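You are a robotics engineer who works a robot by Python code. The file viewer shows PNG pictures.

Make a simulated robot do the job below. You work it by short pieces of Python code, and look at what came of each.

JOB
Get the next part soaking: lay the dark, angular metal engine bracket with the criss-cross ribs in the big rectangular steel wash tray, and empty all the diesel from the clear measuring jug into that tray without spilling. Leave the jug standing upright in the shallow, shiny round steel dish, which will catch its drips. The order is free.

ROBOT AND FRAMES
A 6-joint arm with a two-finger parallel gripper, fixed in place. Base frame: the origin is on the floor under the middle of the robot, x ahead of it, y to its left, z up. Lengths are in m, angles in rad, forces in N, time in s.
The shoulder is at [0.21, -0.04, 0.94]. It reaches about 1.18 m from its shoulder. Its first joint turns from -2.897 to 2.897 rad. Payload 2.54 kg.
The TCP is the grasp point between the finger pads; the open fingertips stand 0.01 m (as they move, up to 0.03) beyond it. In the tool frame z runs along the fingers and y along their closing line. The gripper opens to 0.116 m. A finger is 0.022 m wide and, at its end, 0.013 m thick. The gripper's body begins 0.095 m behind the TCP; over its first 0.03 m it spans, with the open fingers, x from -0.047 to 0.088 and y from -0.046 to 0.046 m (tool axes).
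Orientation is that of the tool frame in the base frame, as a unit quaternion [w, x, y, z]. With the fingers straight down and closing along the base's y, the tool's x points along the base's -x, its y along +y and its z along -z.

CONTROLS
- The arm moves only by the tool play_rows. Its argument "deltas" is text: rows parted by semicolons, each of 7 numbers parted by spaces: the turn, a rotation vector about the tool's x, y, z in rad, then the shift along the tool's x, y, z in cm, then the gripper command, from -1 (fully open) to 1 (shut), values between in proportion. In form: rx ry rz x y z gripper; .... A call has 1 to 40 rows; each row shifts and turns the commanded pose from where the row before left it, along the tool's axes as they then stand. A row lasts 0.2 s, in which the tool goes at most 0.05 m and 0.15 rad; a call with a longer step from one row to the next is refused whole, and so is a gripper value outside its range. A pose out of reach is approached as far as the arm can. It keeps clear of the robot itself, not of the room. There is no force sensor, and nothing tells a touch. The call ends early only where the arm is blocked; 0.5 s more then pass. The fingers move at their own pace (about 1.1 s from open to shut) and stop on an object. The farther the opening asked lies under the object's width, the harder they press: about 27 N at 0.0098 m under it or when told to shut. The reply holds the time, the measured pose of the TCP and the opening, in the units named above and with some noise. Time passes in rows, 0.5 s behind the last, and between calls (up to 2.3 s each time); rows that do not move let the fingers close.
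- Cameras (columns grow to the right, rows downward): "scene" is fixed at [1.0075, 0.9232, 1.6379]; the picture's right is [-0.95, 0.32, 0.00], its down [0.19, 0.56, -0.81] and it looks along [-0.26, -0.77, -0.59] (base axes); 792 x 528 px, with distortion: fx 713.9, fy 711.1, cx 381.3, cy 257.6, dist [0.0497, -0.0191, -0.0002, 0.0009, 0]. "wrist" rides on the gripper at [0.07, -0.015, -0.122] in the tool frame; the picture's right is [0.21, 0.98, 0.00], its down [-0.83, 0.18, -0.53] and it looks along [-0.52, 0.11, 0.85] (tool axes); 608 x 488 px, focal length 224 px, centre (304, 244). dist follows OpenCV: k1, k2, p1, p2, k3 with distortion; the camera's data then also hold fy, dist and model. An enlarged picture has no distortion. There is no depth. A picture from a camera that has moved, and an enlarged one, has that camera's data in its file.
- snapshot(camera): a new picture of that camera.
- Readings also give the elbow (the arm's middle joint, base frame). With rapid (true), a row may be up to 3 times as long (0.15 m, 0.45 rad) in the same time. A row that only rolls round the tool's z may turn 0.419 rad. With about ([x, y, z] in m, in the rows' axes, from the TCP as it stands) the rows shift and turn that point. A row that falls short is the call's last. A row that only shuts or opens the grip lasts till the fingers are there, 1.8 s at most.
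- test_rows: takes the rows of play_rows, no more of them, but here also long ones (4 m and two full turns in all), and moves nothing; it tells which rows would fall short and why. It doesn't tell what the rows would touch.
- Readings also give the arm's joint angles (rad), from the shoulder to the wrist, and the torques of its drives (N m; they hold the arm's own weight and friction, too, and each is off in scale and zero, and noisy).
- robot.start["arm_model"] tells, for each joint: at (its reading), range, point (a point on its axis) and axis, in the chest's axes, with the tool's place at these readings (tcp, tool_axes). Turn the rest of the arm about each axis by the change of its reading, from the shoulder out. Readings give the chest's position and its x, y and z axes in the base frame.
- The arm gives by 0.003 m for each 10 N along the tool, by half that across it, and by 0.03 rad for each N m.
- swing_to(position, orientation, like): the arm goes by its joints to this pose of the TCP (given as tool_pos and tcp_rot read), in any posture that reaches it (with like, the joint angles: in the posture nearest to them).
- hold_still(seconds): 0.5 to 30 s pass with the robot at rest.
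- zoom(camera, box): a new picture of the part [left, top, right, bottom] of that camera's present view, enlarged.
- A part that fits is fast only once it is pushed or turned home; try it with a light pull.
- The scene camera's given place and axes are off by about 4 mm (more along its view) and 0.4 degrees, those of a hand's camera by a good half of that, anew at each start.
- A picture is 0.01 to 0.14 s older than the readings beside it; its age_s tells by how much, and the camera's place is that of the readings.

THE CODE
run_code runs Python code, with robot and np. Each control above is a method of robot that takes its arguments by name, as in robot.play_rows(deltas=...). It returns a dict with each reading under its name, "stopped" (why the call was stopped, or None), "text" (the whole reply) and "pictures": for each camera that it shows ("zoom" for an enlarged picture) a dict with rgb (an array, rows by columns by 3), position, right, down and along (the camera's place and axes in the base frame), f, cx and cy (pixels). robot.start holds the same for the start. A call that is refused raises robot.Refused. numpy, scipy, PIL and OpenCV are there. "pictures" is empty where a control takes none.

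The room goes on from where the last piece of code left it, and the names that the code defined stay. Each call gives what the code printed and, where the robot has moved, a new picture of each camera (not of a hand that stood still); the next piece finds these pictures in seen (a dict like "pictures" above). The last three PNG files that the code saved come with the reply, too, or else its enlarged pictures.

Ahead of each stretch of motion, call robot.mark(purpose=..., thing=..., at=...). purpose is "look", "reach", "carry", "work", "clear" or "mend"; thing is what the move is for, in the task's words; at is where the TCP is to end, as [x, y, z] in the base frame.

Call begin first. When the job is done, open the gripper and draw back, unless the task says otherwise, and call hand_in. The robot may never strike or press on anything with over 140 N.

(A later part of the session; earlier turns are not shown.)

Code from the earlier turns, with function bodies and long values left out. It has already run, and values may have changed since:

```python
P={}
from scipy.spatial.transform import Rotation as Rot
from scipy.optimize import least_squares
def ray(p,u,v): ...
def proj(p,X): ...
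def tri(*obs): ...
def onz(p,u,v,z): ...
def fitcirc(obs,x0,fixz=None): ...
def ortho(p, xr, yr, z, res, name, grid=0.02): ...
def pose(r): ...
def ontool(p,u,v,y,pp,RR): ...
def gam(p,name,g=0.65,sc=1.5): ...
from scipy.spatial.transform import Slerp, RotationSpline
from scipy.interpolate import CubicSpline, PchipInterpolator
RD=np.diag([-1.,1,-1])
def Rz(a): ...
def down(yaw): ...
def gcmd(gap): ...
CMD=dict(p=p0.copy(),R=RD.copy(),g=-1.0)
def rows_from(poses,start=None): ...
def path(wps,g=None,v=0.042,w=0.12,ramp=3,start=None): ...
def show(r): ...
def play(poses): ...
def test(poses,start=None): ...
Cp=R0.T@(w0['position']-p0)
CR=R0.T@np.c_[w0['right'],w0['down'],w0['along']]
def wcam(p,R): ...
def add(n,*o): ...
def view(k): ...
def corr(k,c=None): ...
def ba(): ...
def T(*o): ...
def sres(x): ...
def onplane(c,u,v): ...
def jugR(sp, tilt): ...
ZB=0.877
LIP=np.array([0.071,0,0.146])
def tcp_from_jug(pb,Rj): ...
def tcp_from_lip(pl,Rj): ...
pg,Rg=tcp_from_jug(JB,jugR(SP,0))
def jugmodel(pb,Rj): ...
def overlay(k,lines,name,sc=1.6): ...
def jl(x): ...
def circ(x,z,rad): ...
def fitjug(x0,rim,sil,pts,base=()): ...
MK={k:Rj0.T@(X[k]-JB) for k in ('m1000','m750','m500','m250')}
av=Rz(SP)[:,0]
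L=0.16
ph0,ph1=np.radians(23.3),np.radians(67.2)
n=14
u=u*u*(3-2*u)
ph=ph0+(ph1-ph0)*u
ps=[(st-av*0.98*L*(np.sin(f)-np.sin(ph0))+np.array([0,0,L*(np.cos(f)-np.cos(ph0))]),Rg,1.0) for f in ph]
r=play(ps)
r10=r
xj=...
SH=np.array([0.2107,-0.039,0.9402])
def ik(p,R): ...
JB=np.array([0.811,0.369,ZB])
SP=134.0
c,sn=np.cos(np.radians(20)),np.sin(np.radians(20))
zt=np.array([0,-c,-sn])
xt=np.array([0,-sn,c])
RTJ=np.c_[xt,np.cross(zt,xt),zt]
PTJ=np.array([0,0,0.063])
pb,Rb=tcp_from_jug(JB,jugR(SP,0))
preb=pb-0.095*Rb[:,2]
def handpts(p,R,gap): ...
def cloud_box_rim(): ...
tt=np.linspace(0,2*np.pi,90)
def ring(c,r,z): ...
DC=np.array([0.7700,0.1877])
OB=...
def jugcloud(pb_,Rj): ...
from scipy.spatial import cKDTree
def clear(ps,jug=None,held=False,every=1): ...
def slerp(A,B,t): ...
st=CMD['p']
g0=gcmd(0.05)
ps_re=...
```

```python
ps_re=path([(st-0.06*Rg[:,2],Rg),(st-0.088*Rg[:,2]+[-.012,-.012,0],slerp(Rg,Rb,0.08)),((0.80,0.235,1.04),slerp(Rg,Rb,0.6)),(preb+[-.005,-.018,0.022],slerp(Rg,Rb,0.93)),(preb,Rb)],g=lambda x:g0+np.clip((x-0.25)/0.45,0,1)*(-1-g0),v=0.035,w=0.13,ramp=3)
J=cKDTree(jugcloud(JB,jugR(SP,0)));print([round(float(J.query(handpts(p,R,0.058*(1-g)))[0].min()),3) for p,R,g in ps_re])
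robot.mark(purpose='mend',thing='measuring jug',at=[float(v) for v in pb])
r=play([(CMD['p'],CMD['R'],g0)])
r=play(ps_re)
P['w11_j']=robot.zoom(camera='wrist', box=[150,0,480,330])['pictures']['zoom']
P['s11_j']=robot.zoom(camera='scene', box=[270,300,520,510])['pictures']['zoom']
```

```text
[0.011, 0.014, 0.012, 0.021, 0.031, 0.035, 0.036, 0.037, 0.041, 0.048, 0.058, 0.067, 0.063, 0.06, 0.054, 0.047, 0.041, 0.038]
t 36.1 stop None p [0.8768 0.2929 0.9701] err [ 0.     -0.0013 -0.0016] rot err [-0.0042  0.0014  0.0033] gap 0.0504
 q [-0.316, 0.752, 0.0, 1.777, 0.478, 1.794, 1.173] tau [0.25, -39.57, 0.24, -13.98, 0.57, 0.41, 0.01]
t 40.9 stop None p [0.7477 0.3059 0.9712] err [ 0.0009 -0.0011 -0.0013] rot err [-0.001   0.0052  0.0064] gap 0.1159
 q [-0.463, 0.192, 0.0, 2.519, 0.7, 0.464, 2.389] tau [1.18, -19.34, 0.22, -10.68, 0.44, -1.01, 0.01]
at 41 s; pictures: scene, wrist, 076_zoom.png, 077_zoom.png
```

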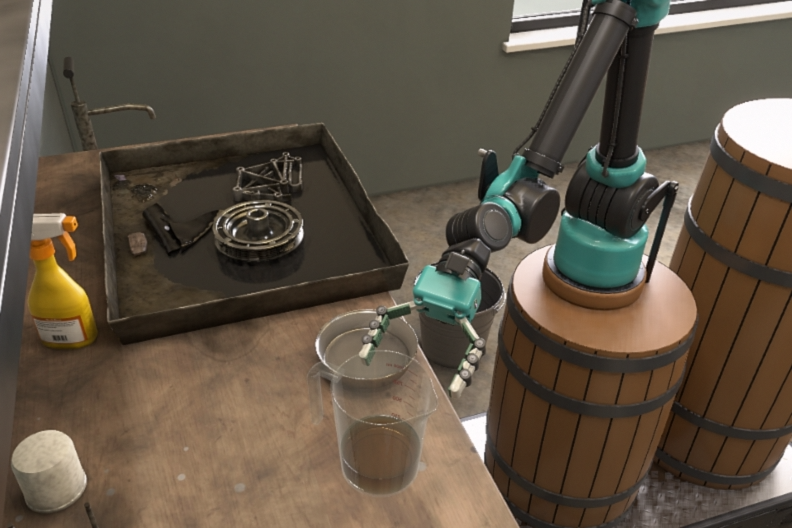

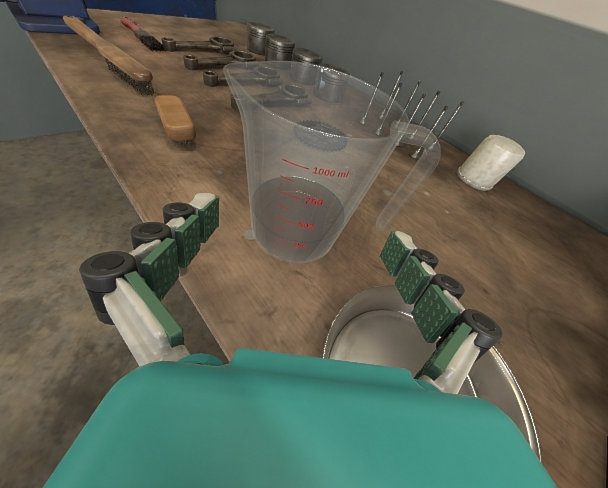

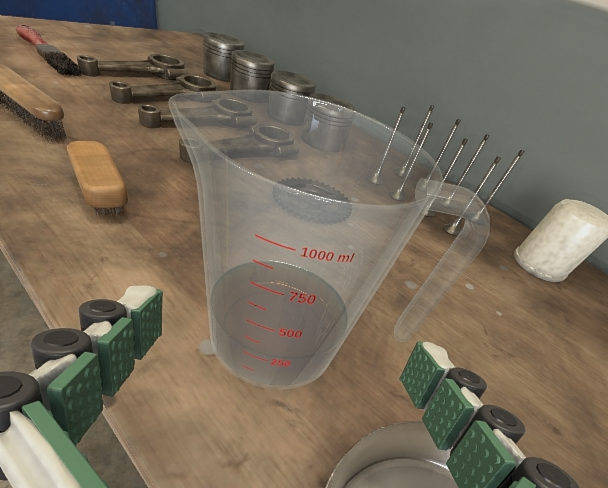

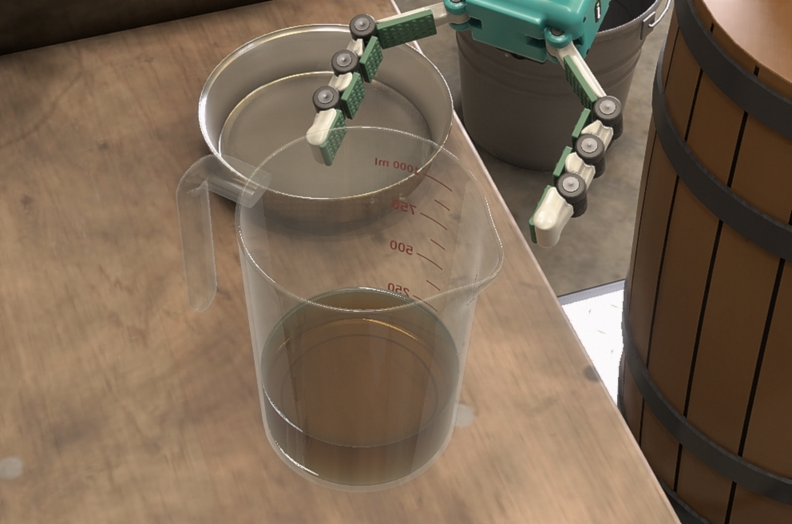

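```python
P['w11']=seen['wrist'];P['s11']=seen['scene'];r11=r
P['w11_a']=robot.zoom(camera='wrist', box=[175,130,305,270])['pictures']['zoom']
P['w11_b']=robot.zoom(camera='wrist', box=[300,150,430,290])['pictures']['zoom']
overlay('w11_a',jugmodel(JB,jugR(SP,0)),'a.png',2);overlay('w11_b',jugmodel(JB,jugR(SP,0)),'b.png',2);overlay('w11_j',jugmodel(JB,jugR(SP,0)),'c.png',1.6)
```

```text
at 41 s; pictures: a.png, b.png, c.png
```

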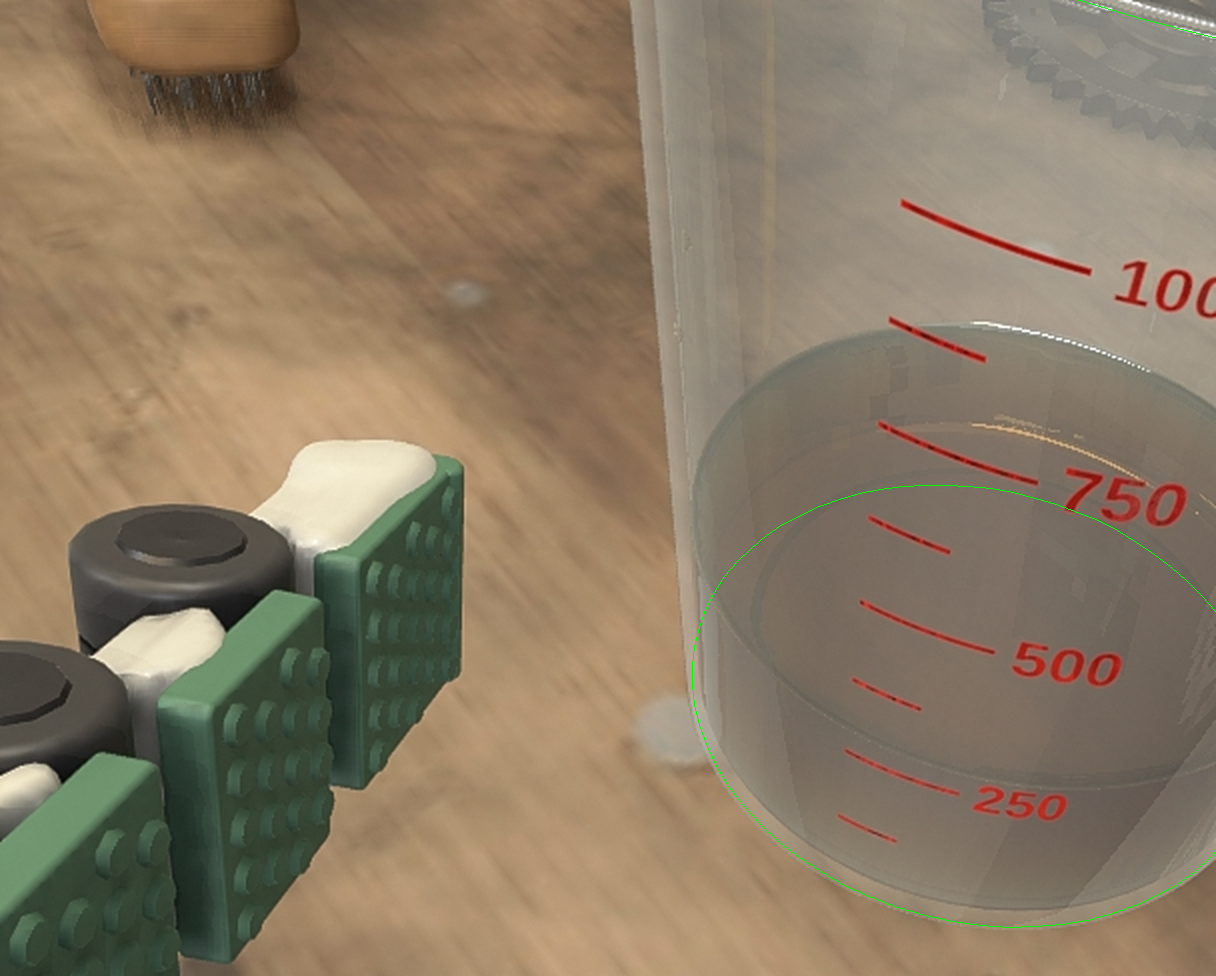

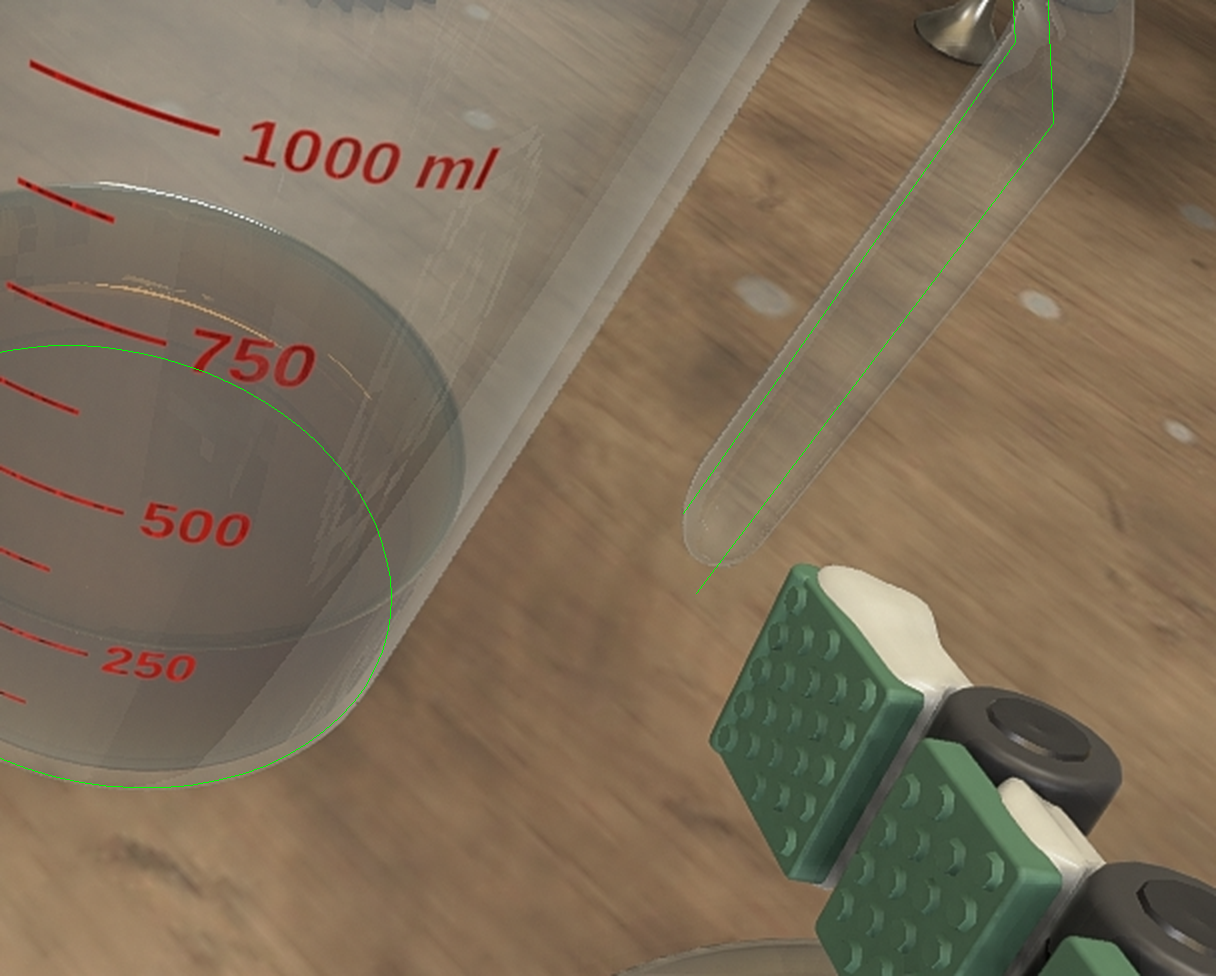

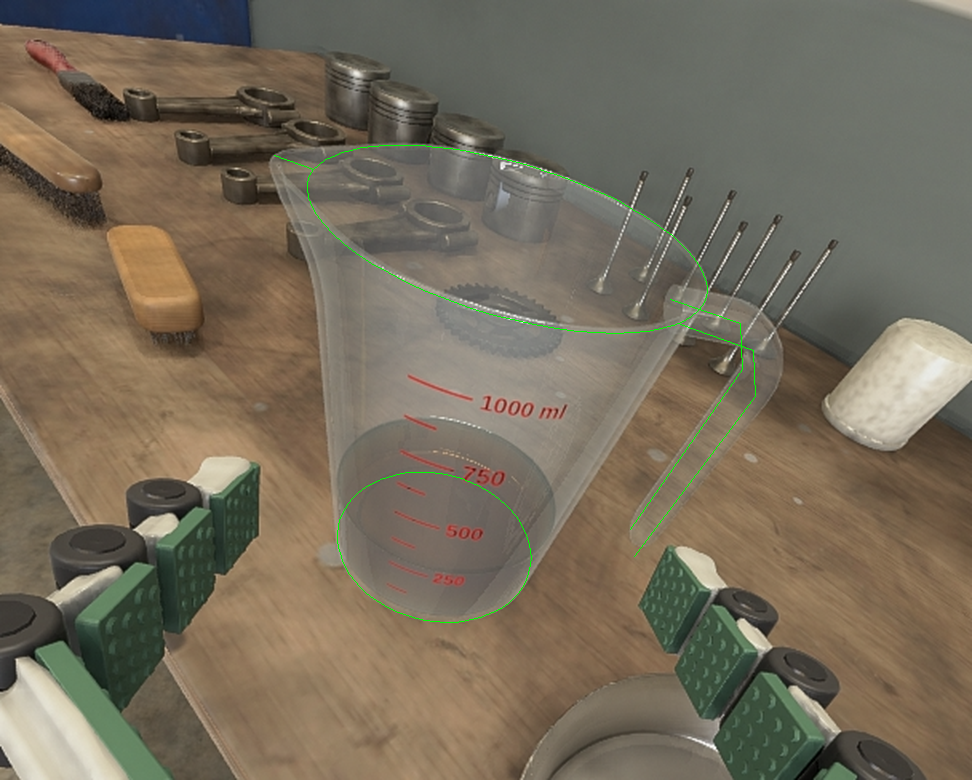

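```python
sil=[(corr('w11_a'),[(632/2,10/2),(656/2,300/2),(677/2,560/2),(686/2,670/2)]),(corr('w11_b'),[(803/2,10/2),(640/2,265/2),(490/2,500/2),(392/2,655/2)]),
     (corr('s11_j'),[(247,290),(263,425),(471,320),(455,425)]),(corr('w10_j'),[(190,125),(232,235),(380,237),(440,201)])]
o=least_squares(lambda x:np.r_[np.array(sres(x))*np.r_[np.full(8,3.),np.ones(8)]],[.811,.369,.05,.07],x_scale=[1,1,1,10]);print(o.x,o.fun)
print('dia at pad top',2*(o.x[2]+o.x[3]*0.075))
cw_=P['w11'];Mw=np.c_[cw_['right'],cw_['down'],cw_['along']];Rt=Mw@CR.T;pt=cw_['position']-Rt@Cp
print('tool from camera',pt,pt-CMD['p'],Rot.from_matrix(Rt@Rb.T).as_rotvec())
for k,uv,y in [('w11_a',(463/2,462/2),-1),('w11_a',(461/2,675/2),-1),('w11_a',(360/2,560/2),-1),('w11_a',(364/2,787/2),-1),('w11_b',(793/2,567/2),1),('w11_b',(709/2,743/2),1),('w11_b',(893/2,695/2),1),('w11_b',(790/2,878/2),1)]:
    print(ontool(corr(k),*uv,y*0.0585,pt,Rt))
Jm=np.array([o.x[0],o.x[1],0.94]);print('jug in tool',Rt.T@(Jm-pt),'vs planned',Rb.T@(Jm-pb))
```

```text
[0.8096 0.3676 0.0499 0.0658] [-0.      0.      0.0003  0.0004  0.0003  0.0001 -0.0001  0.0001 -0.0004
  0.0014 -0.0011 -0.0005  0.0005 -0.0017 -0.0011 -0.0004]
dia at pad top 0.10972686252111508
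tool from camera [0.7462 0.307  0.9733] [-0.0006  0.      0.0008] [0.0008 0.0045 0.0053]
[ 0.0044 -0.0585  0.0205]
[-0.0193 -0.0585  0.0211]
[ 0.0057 -0.0585 -0.0056]
[-0.0163 -0.0585 -0.0057]
[0.0089 0.0585 0.0092]
[-0.0122  0.0585  0.009 ]
[ 0.0099  0.0585 -0.0146]
[-0.0105  0.0585 -0.0143]
jug in tool [-0.0011  0.001   0.0938] vs planned [-0.0007 -0.     -0.0019]
at 41 s; pictures: none, as the robot has not moved
```

```python
pb2=preb+0.0925*Rb[:,2]-0.0012*Rb[:,1]
robot.mark(purpose='reach',thing='measuring jug',at=[float(v) for v in pb2])
r=play(path([(pb2,Rb)],g=-1,v=0.016,ramp=3))
P['w12_j']=robot.zoom(camera='wrist', box=[120,40,500,350])['pictures']['zoom']
P['s12_j']=robot.zoom(camera='scene', box=[270,300,520,510])['pictures']['zoom']
```

```text
t 43.0 stop None p [0.8088 0.3683 0.9398] err [ 0.0003  0.0001 -0.0011] rot err [0.0007 0.0041 0.0045] gap 0.1159
 q [-0.518, 0.403, 0.0, 2.538, 0.609, 0.431, 2.491] tau [0.42, -26.32, 0.12, -10.83, 0.21, -1.33, 0.06]
at 43 s; pictures: scene, wrist, 082_zoom.png, 083_zoom.png
```

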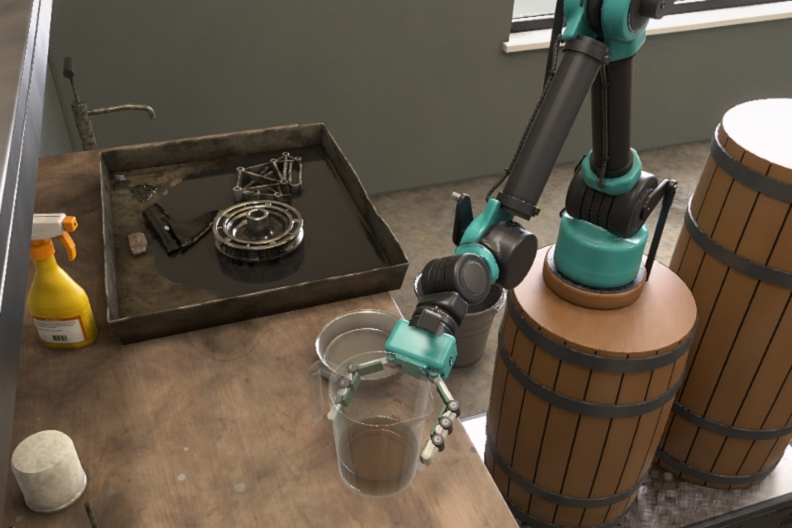

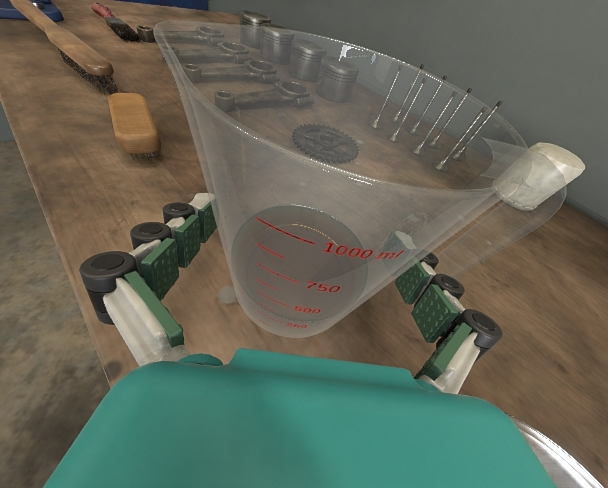

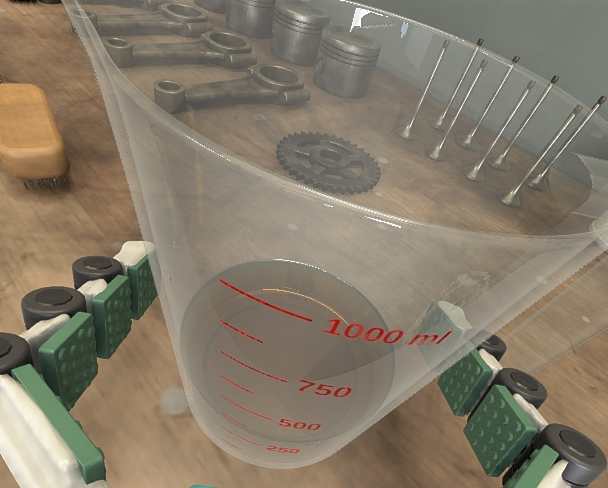

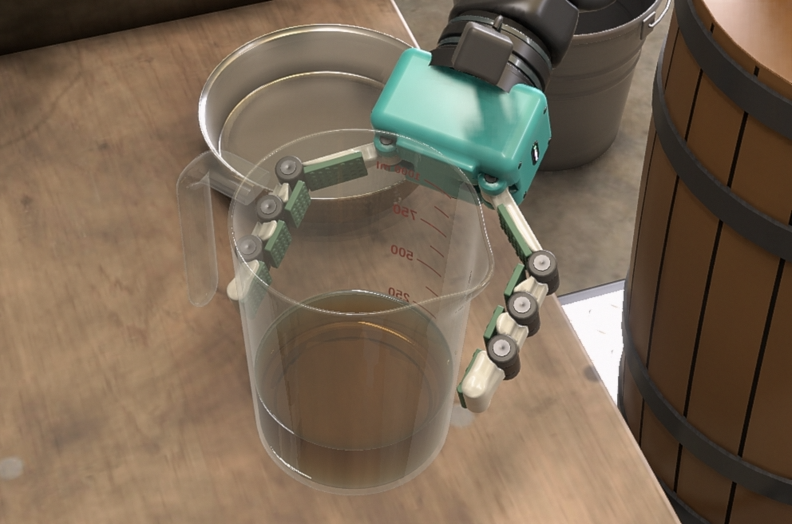

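```python
P['w12']=seen['wrist'];P['s12']=seen['scene'];r12=r
x11=fitjug([0.81,0.368,0.877,134,0,0],[('s11_j',[(365,127),(300,140),(255,175),(430,142),(472,180),(252,255),(300,297),(370,311)])],
   [('s11_j',[(247,290),(263,425),(471,320),(455,425)]),('w11_a',[(316,5),(328,150),(338.5,280)]),('w11_b',[(401.5,5),(320,132.5),(245,250)])],
   [('s11_j',MK['m1000'],(425,174)),('s11_j',LIP,(502,263)),('w11_a',MK['m1000'],(545,136)),('w11_a',MK['m750'],(518,241)),('w11_a',MK['m500'],(497,326)),('w11_a',MK['m250'],(479,397))],
   [('s11_j',[(290,466),(355,490),(420,470)]),('w11_a',[(400,428),(510,464),(590,440)])])
x12=fitjug([0.814,0.37,0.877,131,0,0],[('s12_j',[(355,129),(290,143),(247,178),(420,143),(463,182),(243,256),(292,299),(362,313)]),('w12_j',[(150,105),(230,165),(330,208),(430,230),(530,237)])],
   [('s12_j',[(238,290),(255,427),(462,330),(447,428)]),('w12_j',[(122,160),(150,275),(188,410),(540,290),(450,365),(365,437)])],
   [('s12_j',LIP,(492,268)),('w12_j',MK['m1000'],(312,320)),('w12_j',MK['m750'],(287,381)),('w12_j',MK['m500'],(273,420)),('w12_j',MK['m250'],(263,448))],
   [('s12_j',[(283,468),(348,493),(412,473)]),('w12_j',[(220,449),(280,467),(330,460)])])
def toolcam(k):
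    c=P[k];M=np.c_[c['right'],c['down'],c['along']];Rt=M@CR.T;return c['position']-Rt@Cp,Rt
pt,Rt=toolcam('w12')
Rj=jugR(x12[3],x12[4])@Rot.from_euler('x',x12[5],degrees=True).as_matrix()
print('axis point in tool',Rt.T@(x12[:3]+Rj@[0,0,0.063]-pt))
overlay('s12_j',jl(x12),'a.png',1.3);overlay('w12_j',jl(x12),'b.png',1.5)
```

```text
fit [  0.8097   0.368    0.877  134.2017  -0.0905   0.7561] max 7.0 rms 2.3
fit [  0.8146   0.3688   0.8765 131.887    0.1365   0.4452] max 8.0 rms 2.6
axis point in tool [-0.0001  0.0037  0.0049]
at 43 s; pictures: a.png, b.png
```

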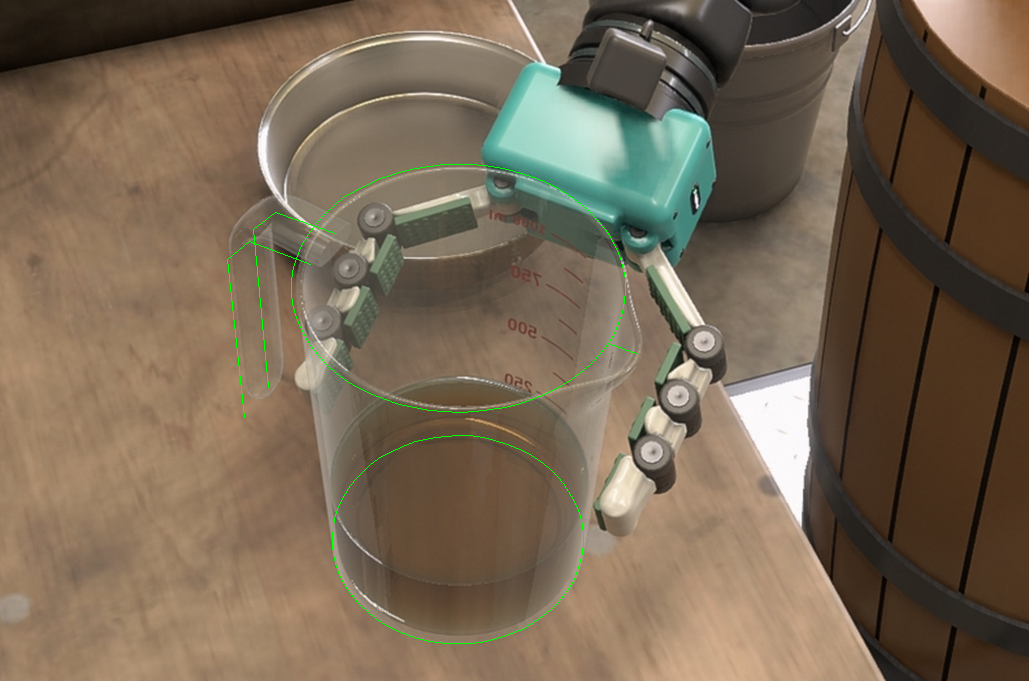

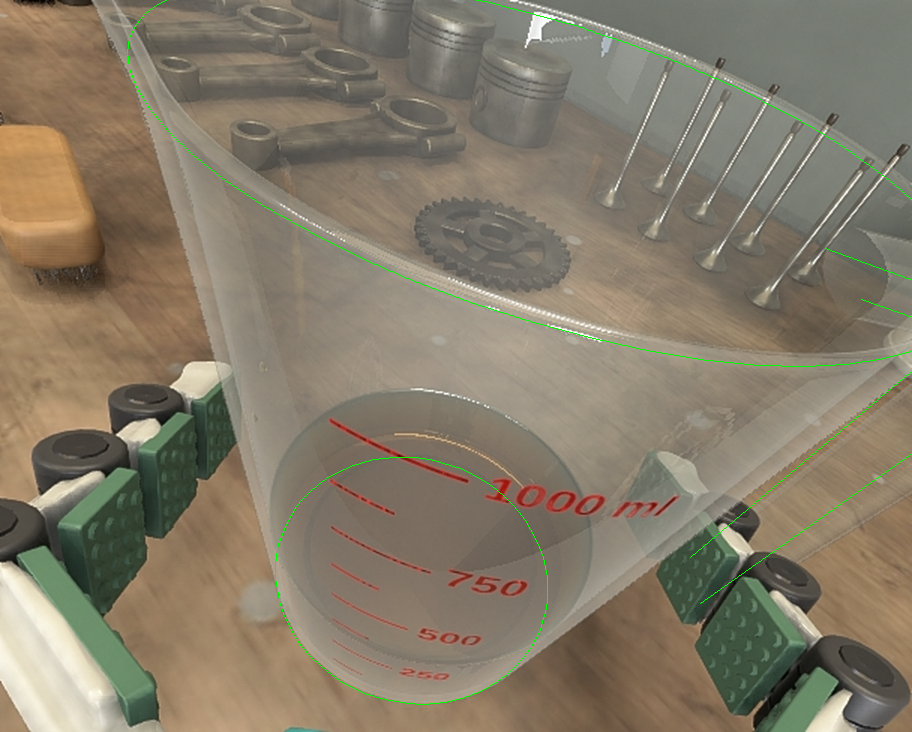

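```python
pb3=pb2+0.004*Rb[:,2]+0.001*Rb[:,1]+np.array([0,0,0.001])
robot.mark(purpose='reach',thing='measuring jug',at=[float(v) for v in pb3])
r=play([(pb3,Rb,-1.0),(pb3,Rb,1.0)])
P['w13']=robot.snapshot(camera='wrist')['pictures']['wrist']
robot.mark(purpose='carry',thing='measuring jug',at=[0.80,-0.18,1.06])
r=play(path([(pb3+[0,0,0.03],Rb)],v=0.012,ramp=2))
P['w14_j']=robot.zoom(camera='wrist', box=[120,40,500,350])['pictures']['zoom']
P['s14_j']=robot.zoom(camera='scene', box=[270,300,520,510])['pictures']['zoom']
```

```text
t 44.7 stop None p [0.8126 0.3713 0.9394] err [ 0.0007  0.0012 -0.0011] rot err [ 0.0004  0.0052 -0.0028] gap 0.114
 q [-0.522, 0.407, 0.0, 2.532, 0.583, 0.426, 2.519] tau [0.6, -27.41, 0.01, -11.41, 0.35, -1.36, 0.05]
t 46.1 stop None p [0.8122 0.3697 0.9689] err [ 0.0003 -0.0004 -0.0016] rot err [0.0003 0.0069 0.0002] gap 0.114
 q [-0.522, 0.342, 0.0, 2.447, 0.585, 0.428, 2.517] tau [1.03, -24.98, 0.29, -12.18, 0.54, -2.0, 0.01]
at 46 s; pictures: scene, wrist, 088_zoom.png, 089_zoom.png
```

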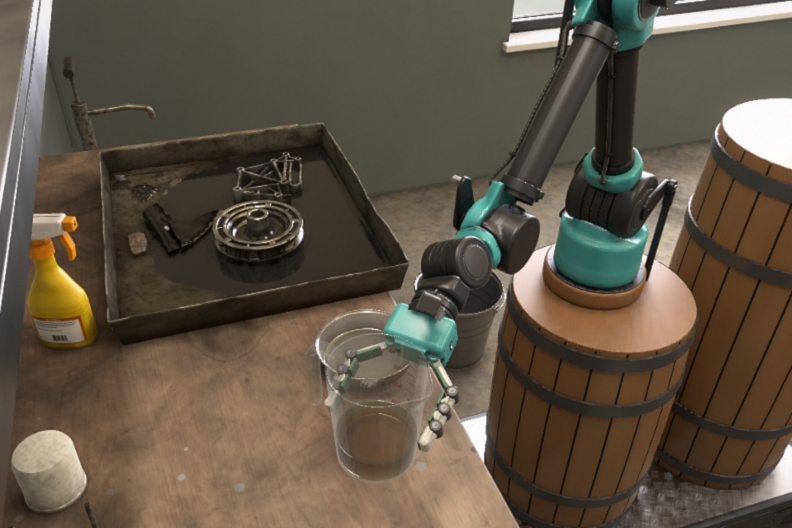

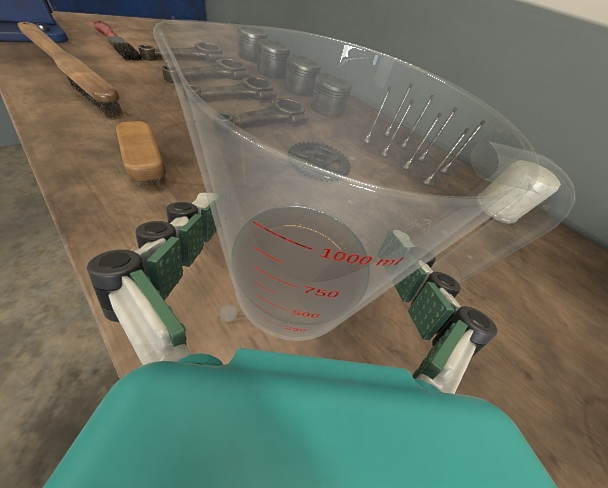

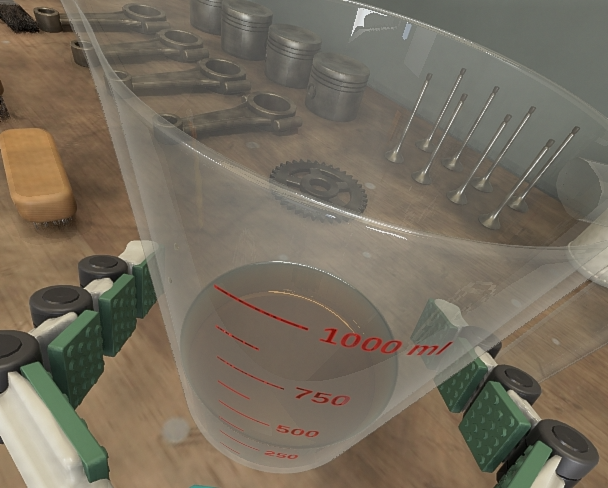

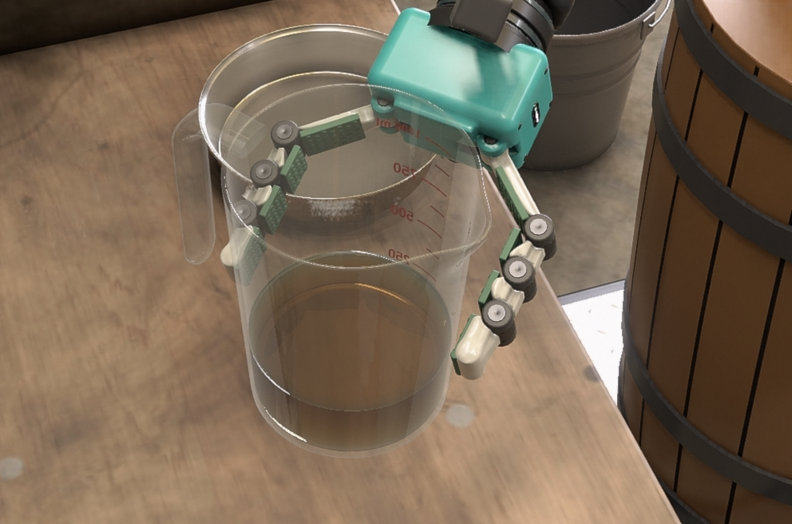

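```python
P['w14']=seen['wrist'];P['s14']=seen['scene'];r14=r
x14=fitjug([0.816,0.37,0.906,130,0,0],[('s14_j',[(350,85),(285,99),(241,134),(415,98),(458,137),(237,212),(287,254),(357,268)]),('w14_j',[(150,112),(230,172),(330,216),(430,239),(530,247)])],
   [('s14_j',[(234,270),(250,390),(459,300),(445,392)]),('w14_j',[(120,160),(148,275),(187,413),(540,299),(450,372),(365,443)])],
   [('s14_j',LIP,(486,228)),('w14_j',MK['m1000'],(308,329)),('w14_j',MK['m750'],(283,388)),('w14_j',MK['m500'],(270,426)),('w14_j',MK['m250'],(261,453))],
   [('s14_j',[(280,431),(345,455),(410,436)]),('w14_j',[(220,455),(280,472),(330,465)])])
pt,Rt=toolcam('w14')
Rj=jugR(x14[3],x14[4])@Rot.from_euler('x',x14[5],degrees=True).as_matrix()
print('axis point in tool',Rt.T@(x14[:3]+Rj@[0,0,0.063]-pt))
print('in jug',Rj.T@(CMD['p']-x14[:3]),Rot.from_matrix(Rj.T@CMD['R']@RTJ.T).as_rotvec(degrees=True))
overlay('s14_j',jl(x14),'a.png',1.3);overlay('w14_j',jl(x14),'b.png',1.5)
```

```text
fit [  0.8166   0.3682   0.9066 130.196    0.2136   1.0168] max 9.7 rms 3.0
axis point in tool [-0.0012  0.0041  0.0032]
in jug [0.0043 0.0035 0.0639] [-1.0235 -0.1797  3.8058]
at 46 s; pictures: a.png, b.png
```

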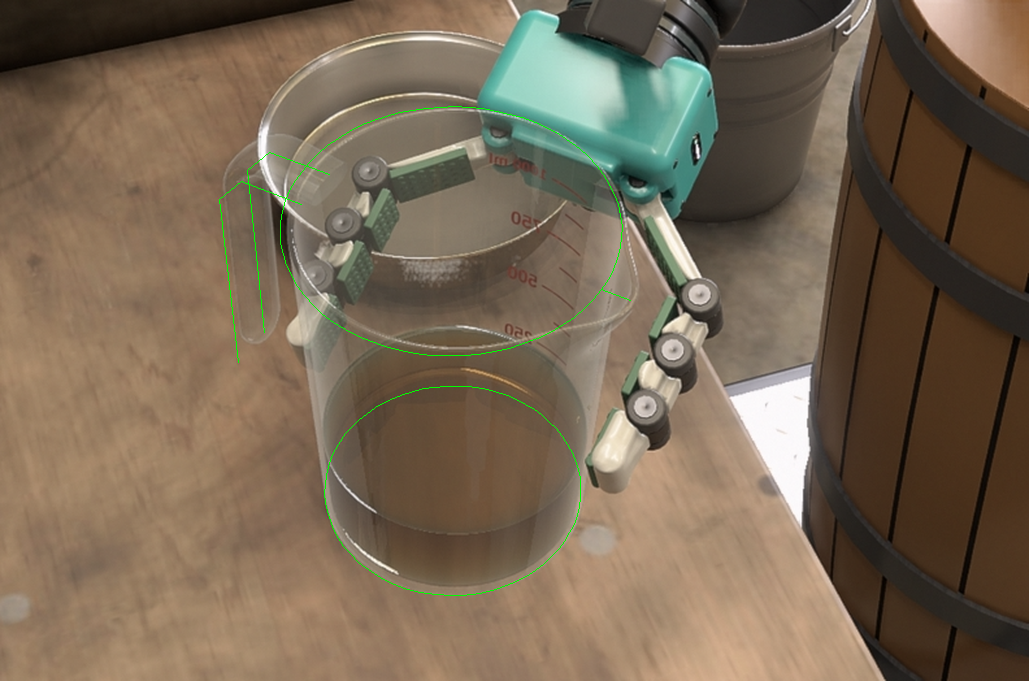

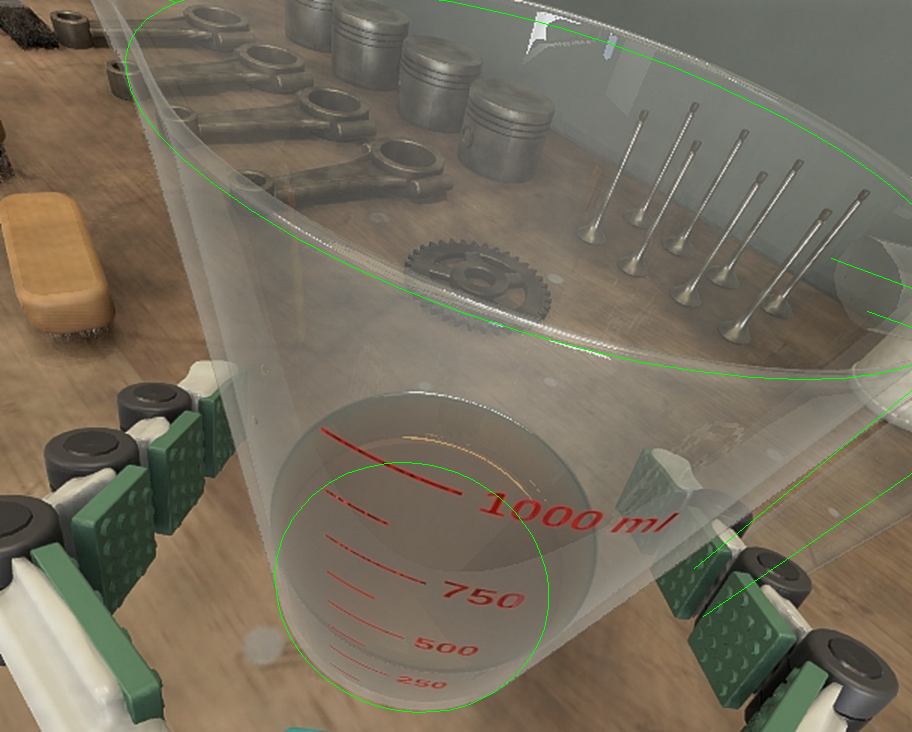

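```python
RTJ=Rz(3.8)@np.c_[xt,np.cross(zt,xt),zt];PTJ=np.array([0.002,0.002,0.063])
SPP=110;LX,LY=0.762,-0.10
def lipz(t): return float(PchipInterpolator([45,60,75,90,112],[1.035,1.008,0.988,0.975,0.968])(t))
def pourpose(t): return tcp_from_lip((LX,LY,lipz(t)),jugR(SPP,t))
wp=[tcp_from_jug(np.array([.812,.31,.965]),jugR(128,0)),tcp_from_jug(np.array([.795,.08,.985]),jugR(118,0)),tcp_from_lip((.768,-.045,1.105),jugR(112,12)),pourpose(45)]
ps_c=path(wp,v=0.03,w=0.075,ramp=4)
clear(ps_c,held=True,every=2)
ps_p=[(*pourpose(t),1.0) for t in np.arange(50,113,6.2)]
clear(ps_p,held=True)
test(ps_c[::2]+ps_p)
for sp in (110,): 
    q=tcp_from_jug(np.r_[DC,0.88],jugR(sp,0));clear([(*q,1.0)],held=True)
```

```text
code30:35: RuntimeWarning: invalid value encountered in arccos
  Rj=R@RTJ.T;H=np.vstack([H,jugcloud(p-Rj@PTJ,Rj)]);o['tilt']=round(float(np.degrees(np.arccos(Rj[2,2]))));o['lip']=(p+Rj@(LIP-PTJ)).round(3)
Traceback (most recent call last):
  File "code38", line 8, in <module>
    clear(ps_c,held=True,every=2)
    ~~~~~^^^^^^^^^^^^^^^^^^^^^^^^
  File "code30", line 35, in clear
    Rj=R@RTJ.T;H=np.vstack([H,jugcloud(p-Rj@PTJ,Rj)]);o['tilt']=round(float(np.degrees(np.arccos(Rj[2,2]))));o['lip']=(p+Rj@(LIP-PTJ)).round(3)
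                                                                ~~~~~^^^^^^^^^^^^^^^^^^^^^^^^^^^^^^^^^^^^^^^
ValueError: cannot convert float NaN to integer
at 46 s; pictures: none, as the robot has not moved
```

```python
def clear(ps,every=1):
    for i,(p,R,g) in enumerate(ps):
        if i%every and i!=len(ps)-1: continue
        Rj=R@RTJ.T;H=np.vstack([handpts(p,R,0.114),jugcloud(p-Rj@PTJ,Rj)]);o={}
        o['tilt']=round(float(np.degrees(np.arccos(min(1,Rj[2,2])))))
        for k,C in OB.items(): o[k]=round(float(cKDTree(C).query(H)[0].min()),3)
        print(i,p.round(3),'lip',(p+Rj@(LIP-PTJ)).round(3),'zmin %.3f'%H[:,2].min(),o,ik(p,R).round(2))
clear(ps_c,every=2)
ps_p=[(*pourpose(t),1.0) for t in np.arange(50,113,6.2)]
clear(ps_p)
test(ps_c[::2]+ps_p)
q=tcp_from_jug(np.r_[DC,0.88],jugR(110,0));clear([(*q,1.0)])
```

```text
0 [0.812 0.368 0.973] lip [0.769 0.422 1.056] zmin 0.910 {'tilt': 0, 'rim': 0.128, 'dish': 0.043, 'pul': 0.311, 'br': 0.441} [-0.52  0.34  2.45  0.6   0.43  2.5 ]
2 [0.811 0.35  0.996] lip [0.769 0.405 1.079] zmin 0.933 {'tilt': 0, 'rim': 0.136, 'dish': 0.046, 'pul': 0.309, 'br': 0.434} [-0.49  0.28  2.39  0.62  0.43  2.47]
4 [0.809 0.308 1.028] lip [0.768 0.364 1.111] zmin 0.965 {'tilt': 0, 'rim': 0.145, 'dish': 0.047, 'pul': 0.294, 'br': 0.416} [-0.43  0.17  2.31  0.68  0.46  2.4 ]
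6 [0.804 0.251 1.038] lip [0.766 0.309 1.121] zmin 0.975 {'tilt': 0, 'rim': 0.122, 'dish': 0.056, 'pul': 0.25, 'br': 0.386} [-0.33  0.1   2.29  0.76  0.49  2.32]
8 [0.799 0.194 1.044] lip [0.763 0.253 1.127] zmin 0.981 {'tilt': 0, 'rim': 0.081, 'dish': 0.062, 'pul': 0.196, 'br': 0.356} [-0.23  0.03  2.28  0.82  0.53  2.24]
10 [0.794 0.136 1.047] lip [0.761 0.197 1.13 ] zmin 0.984 {'tilt': 0, 'rim': 0.055, 'dish': 0.065, 'pul': 0.145, 'br': 0.317} [-0.12 -0.01  2.27  0.9   0.58  2.16]
12 [0.792 0.078 1.048] lip [0.762 0.14  1.131] zmin 0.985 {'tilt': 0, 'rim': 0.043, 'dish': 0.066, 'pul': 0.102, 'br': 0.261} [ 0.01 -0.04  2.27  0.97  0.65  2.07]
14 [0.793 0.021 1.047] lip [0.764 0.085 1.128] zmin 0.983 {'tilt': 1, 'rim': 0.041, 'dish': 0.079, 'pul': 0.08, 'br': 0.207} [ 0.14 -0.04  2.27  1.03  0.73  1.97]
16 [ 0.795 -0.037  1.044] lip [0.766 0.032 1.122] zmin 0.978 {'tilt': 4, 'rim': 0.056, 'dish': 0.123, 'pul': 0.055, 'br': 0.157} [ 0.26 -0.02  2.28  1.06  0.79  1.87]
18 [ 0.797 -0.095  1.041] lip [ 0.768 -0.02   1.113] zmin 0.971 {'tilt': 8, 'rim': 0.088, 'dish': 0.174, 'pul': 0.036, 'br': 0.12} [0.37 0.01 2.29 1.09 0.84 1.75]
20 [ 0.798 -0.145  1.036] lip [ 0.767 -0.062  1.097] zmin 0.962 {'tilt': 16, 'rim': 0.08, 'dish': 0.215, 'pul': 0.023, 'br': 0.087} [0.46 0.04 2.3  1.1  0.86 1.6 ]
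22 [ 0.798 -0.175  1.032] lip [ 0.765 -0.083  1.08 ] zmin 0.955 {'tilt': 24, 'rim': 0.073, 'dish': 0.239, 'pul': 0.013, 'br': 0.074} [0.5  0.06 2.32 1.1  0.84 1.45]
24 [ 0.798 -0.192  1.029] lip [ 0.763 -0.095  1.062] zmin 0.950 {'tilt': 33, 'rim': 0.067, 'dish': 0.252, 'pul': 0.019, 'br': 0.064} [0.51 0.07 2.34 1.1  0.79 1.31]
26 [ 0.797 -0.2    1.027] lip [ 0.762 -0.1    1.045] zmin 0.948 {'tilt': 40, 'rim': 0.06, 'dish': 0.247, 'pul': 0.018, 'br': 0.055} [0.51 0.08 2.37 1.11 0.74 1.18]
28 [ 0.797 -0.202  1.025] lip [ 0.762 -0.1    1.036] zmin 0.947 {'tilt': 44, 'rim': 0.057, 'dish': 0.243, 'pul': 0.017, 'br': 0.051} [0.51 0.08 2.39 1.11 0.7  1.11]
29 [ 0.797 -0.202  1.025] lip [ 0.762 -0.1    1.035] zmin 0.947 {'tilt': 45, 'rim': 0.057, 'dish': 0.242, 'pul': 0.017, 'br': 0.051} [0.51 0.08 2.39 1.11 0.7  1.11]
0 [ 0.797 -0.202  1.025] lip [ 0.762 -0.1    1.025] zmin 0.948 {'tilt': 50, 'rim': 0.055, 'dish': 0.238, 'pul': 0.018, 'br': 0.048} [0.5  0.08 2.41 1.12 0.66 1.02]
1 [ 0.797 -0.202  1.025] lip [ 0.762 -0.1    1.014] zmin 0.951 {'tilt': 56, 'rim': 0.053, 'dish': 0.233, 'pul': 0.021, 'br': 0.046} [0.48 0.08 2.43 1.14 0.62 0.9 ]
2 [ 0.796 -0.2    1.027] lip [ 0.762 -0.1    1.004] zmin 0.955 {'tilt': 62, 'rim': 0.053, 'dish': 0.229, 'pul': 0.026, 'br': 0.048} [0.47 0.08 2.45 1.17 0.57 0.79]
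3 [ 0.795 -0.197  1.03 ] lip [ 0.762 -0.1    0.996] zmin 0.955 {'tilt': 69, 'rim': 0.054, 'dish': 0.226, 'pul': 0.03, 'br': 0.052} [0.46 0.08 2.47 1.2  0.53 0.66]
4 [ 0.794 -0.193  1.033] lip [ 0.762 -0.1    0.988] zmin 0.956 {'tilt': 75, 'rim': 0.056, 'dish': 0.224, 'pul': 0.031, 'br': 0.058} [0.44 0.08 2.49 1.25 0.49 0.52]
5 [ 0.792 -0.188  1.037] lip [ 0.762 -0.1    0.982] zmin 0.959 {'tilt': 81, 'rim': 0.06, 'dish': 0.222, 'pul': 0.034, 'br': 0.067} [0.42 0.08 2.51 1.3  0.45 0.37]
6 [ 0.79  -0.182  1.041] lip [ 0.762 -0.1    0.977] zmin 0.964 {'tilt': 87, 'rim': 0.063, 'dish': 0.218, 'pul': 0.036, 'br': 0.078} [0.4  0.08 2.53 1.37 0.41 0.2 ]
7 [ 0.787 -0.175  1.047] lip [ 0.762 -0.1    0.973] zmin 0.968 {'tilt': 93, 'rim': 0.059, 'dish': 0.215, 'pul': 0.04, 'br': 0.088} [0.39 0.08 2.54 1.46 0.38 0.03]
8 [ 0.784 -0.167  1.053] lip [ 0.762 -0.1    0.971] zmin 0.971 {'tilt': 100, 'rim': 0.051, 'dish': 0.211, 'pul': 0.044, 'br': 0.093} [ 0.37  0.08  2.56  1.56  0.36 -0.17]
9 [ 0.781 -0.158  1.058] lip [ 0.762 -0.1    0.969] zmin 0.969 {'tilt': 106, 'rim': 0.044, 'dish': 0.207, 'pul': 0.049, 'br': 0.099} [ 0.35  0.08  2.58  1.67  0.34 -0.37]
10 [ 0.778 -0.149  1.063] lip [ 0.762 -0.1    0.968] zmin 0.968 {'tilt': 112, 'rim': 0.038, 'dish': 0.203, 'pul': 0.052, 'br': 0.107} [ 0.33  0.08  2.6   1.79  0.34 -0.59]
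every row is in reach
0 [0.767 0.189 0.943] lip [0.746 0.254 1.026] zmin 0.880 {'tilt': 0, 'rim': 0.036, 'dish': 0.01, 'pul': 0.176, 'br': 0.348} [-0.37  0.2   2.66  0.12  0.35  3.02]
at 46 s; pictures: scene, wrist
```

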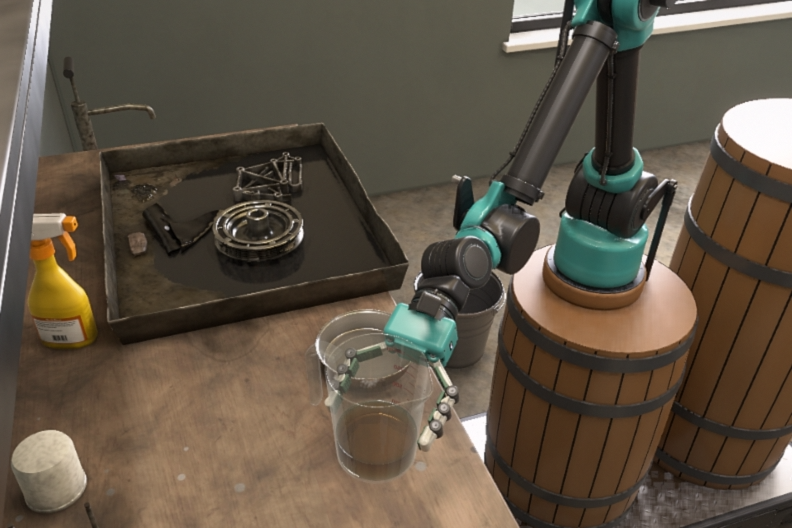

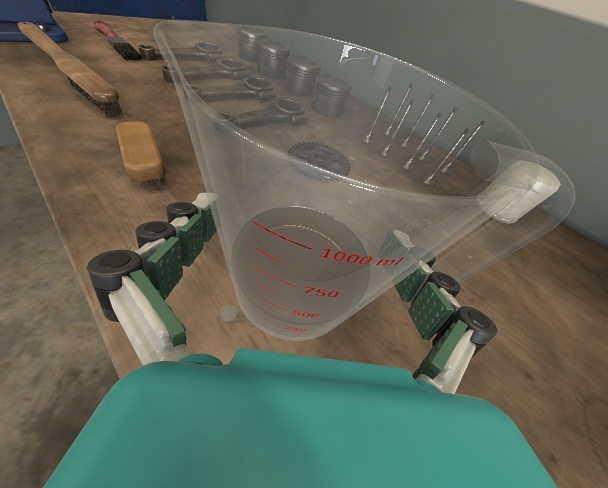

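```python
def lipz(t): return float(PchipInterpolator([45,60,75,90,112],[1.045,1.014,0.991,0.976,0.968])(t))
wp=[tcp_from_jug(np.array([.812,.31,.965]),jugR(128,0)),tcp_from_jug(np.array([.795,.08,.995]),jugR(118,0)),tcp_from_lip((.768,-.045,1.12),jugR(112,12)),pourpose(45)]
ps_c=path(wp,v=0.03,w=0.075,ramp=4)
robot.mark(purpose='carry',thing='measuring jug',at=[float(v) for v in ps_c[-1][0]])
r=play(ps_c)
P['s15_j']=robot.zoom(camera='scene', box=[210,90,470,310])['pictures']['zoom']
```

```text
t 53.2 stop None p [ 0.7978 -0.2014  1.0345] err [ 0.0009  0.0003 -0.0006] rot err [0.0048 0.0084 0.003 ] gap 0.114
 q [0.503, 0.054, 0.0, 2.349, 1.103, 0.703, 1.114] tau [0.74, -16.35, 0.48, -13.29, 1.38, -0.88, -0.01]
at 53 s; pictures: scene, wrist, 094_zoom.png
```

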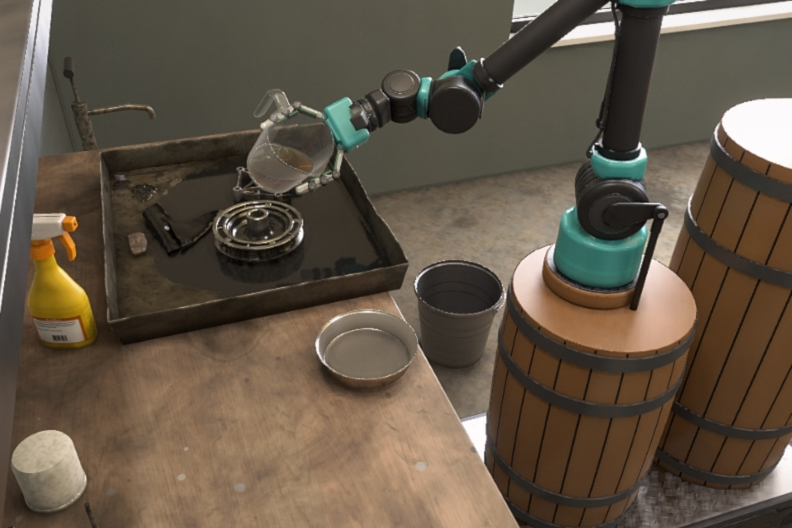

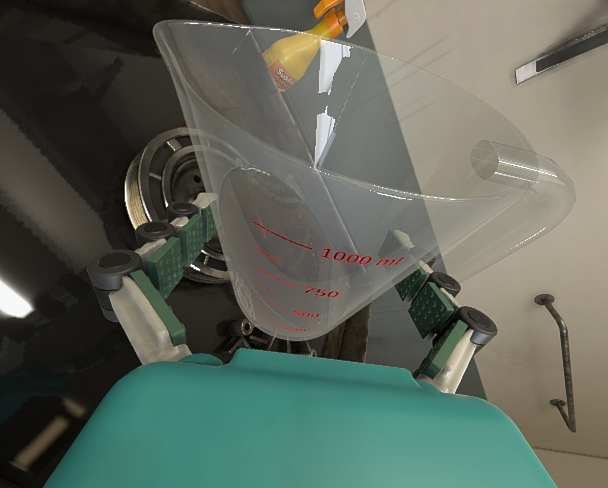

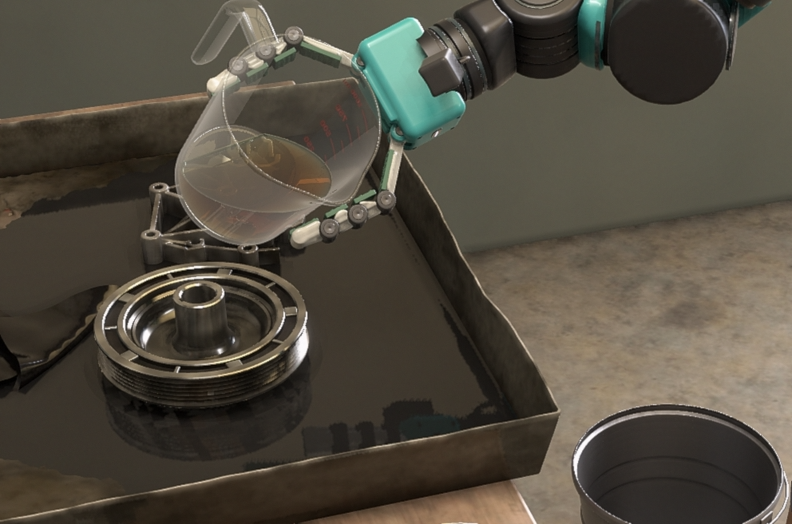

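```python
ts=[46,48,50.5,53,55.3,57.3,59,60.4,61.6,62.6,63.5,64.4,65.3,66.2,67.1,68]
robot.mark(purpose='work',thing='diesel from the measuring jug into the wash tray',at=[float(v) for v in pourpose(110)[0]])
r=play([(*pourpose(t),1.0) for t in ts])
P['s16_j']=robot.zoom(camera='scene', box=[220,110,430,300])['pictures']['zoom']
```

```text
t 56.7 stop None p [ 0.7965 -0.1971  1.0326] err [ 0.0012  0.0002 -0.001 ] rot err [-0.      0.0041  0.0021] gap 0.114
 q [0.452, 0.072, 0.0, 2.449, 1.189, 0.531, 0.677] tau [0.81, -16.28, 0.52, -11.73, 1.22, -0.7, 0.0]
at 57 s; pictures: scene, wrist, 097_zoom.png
```

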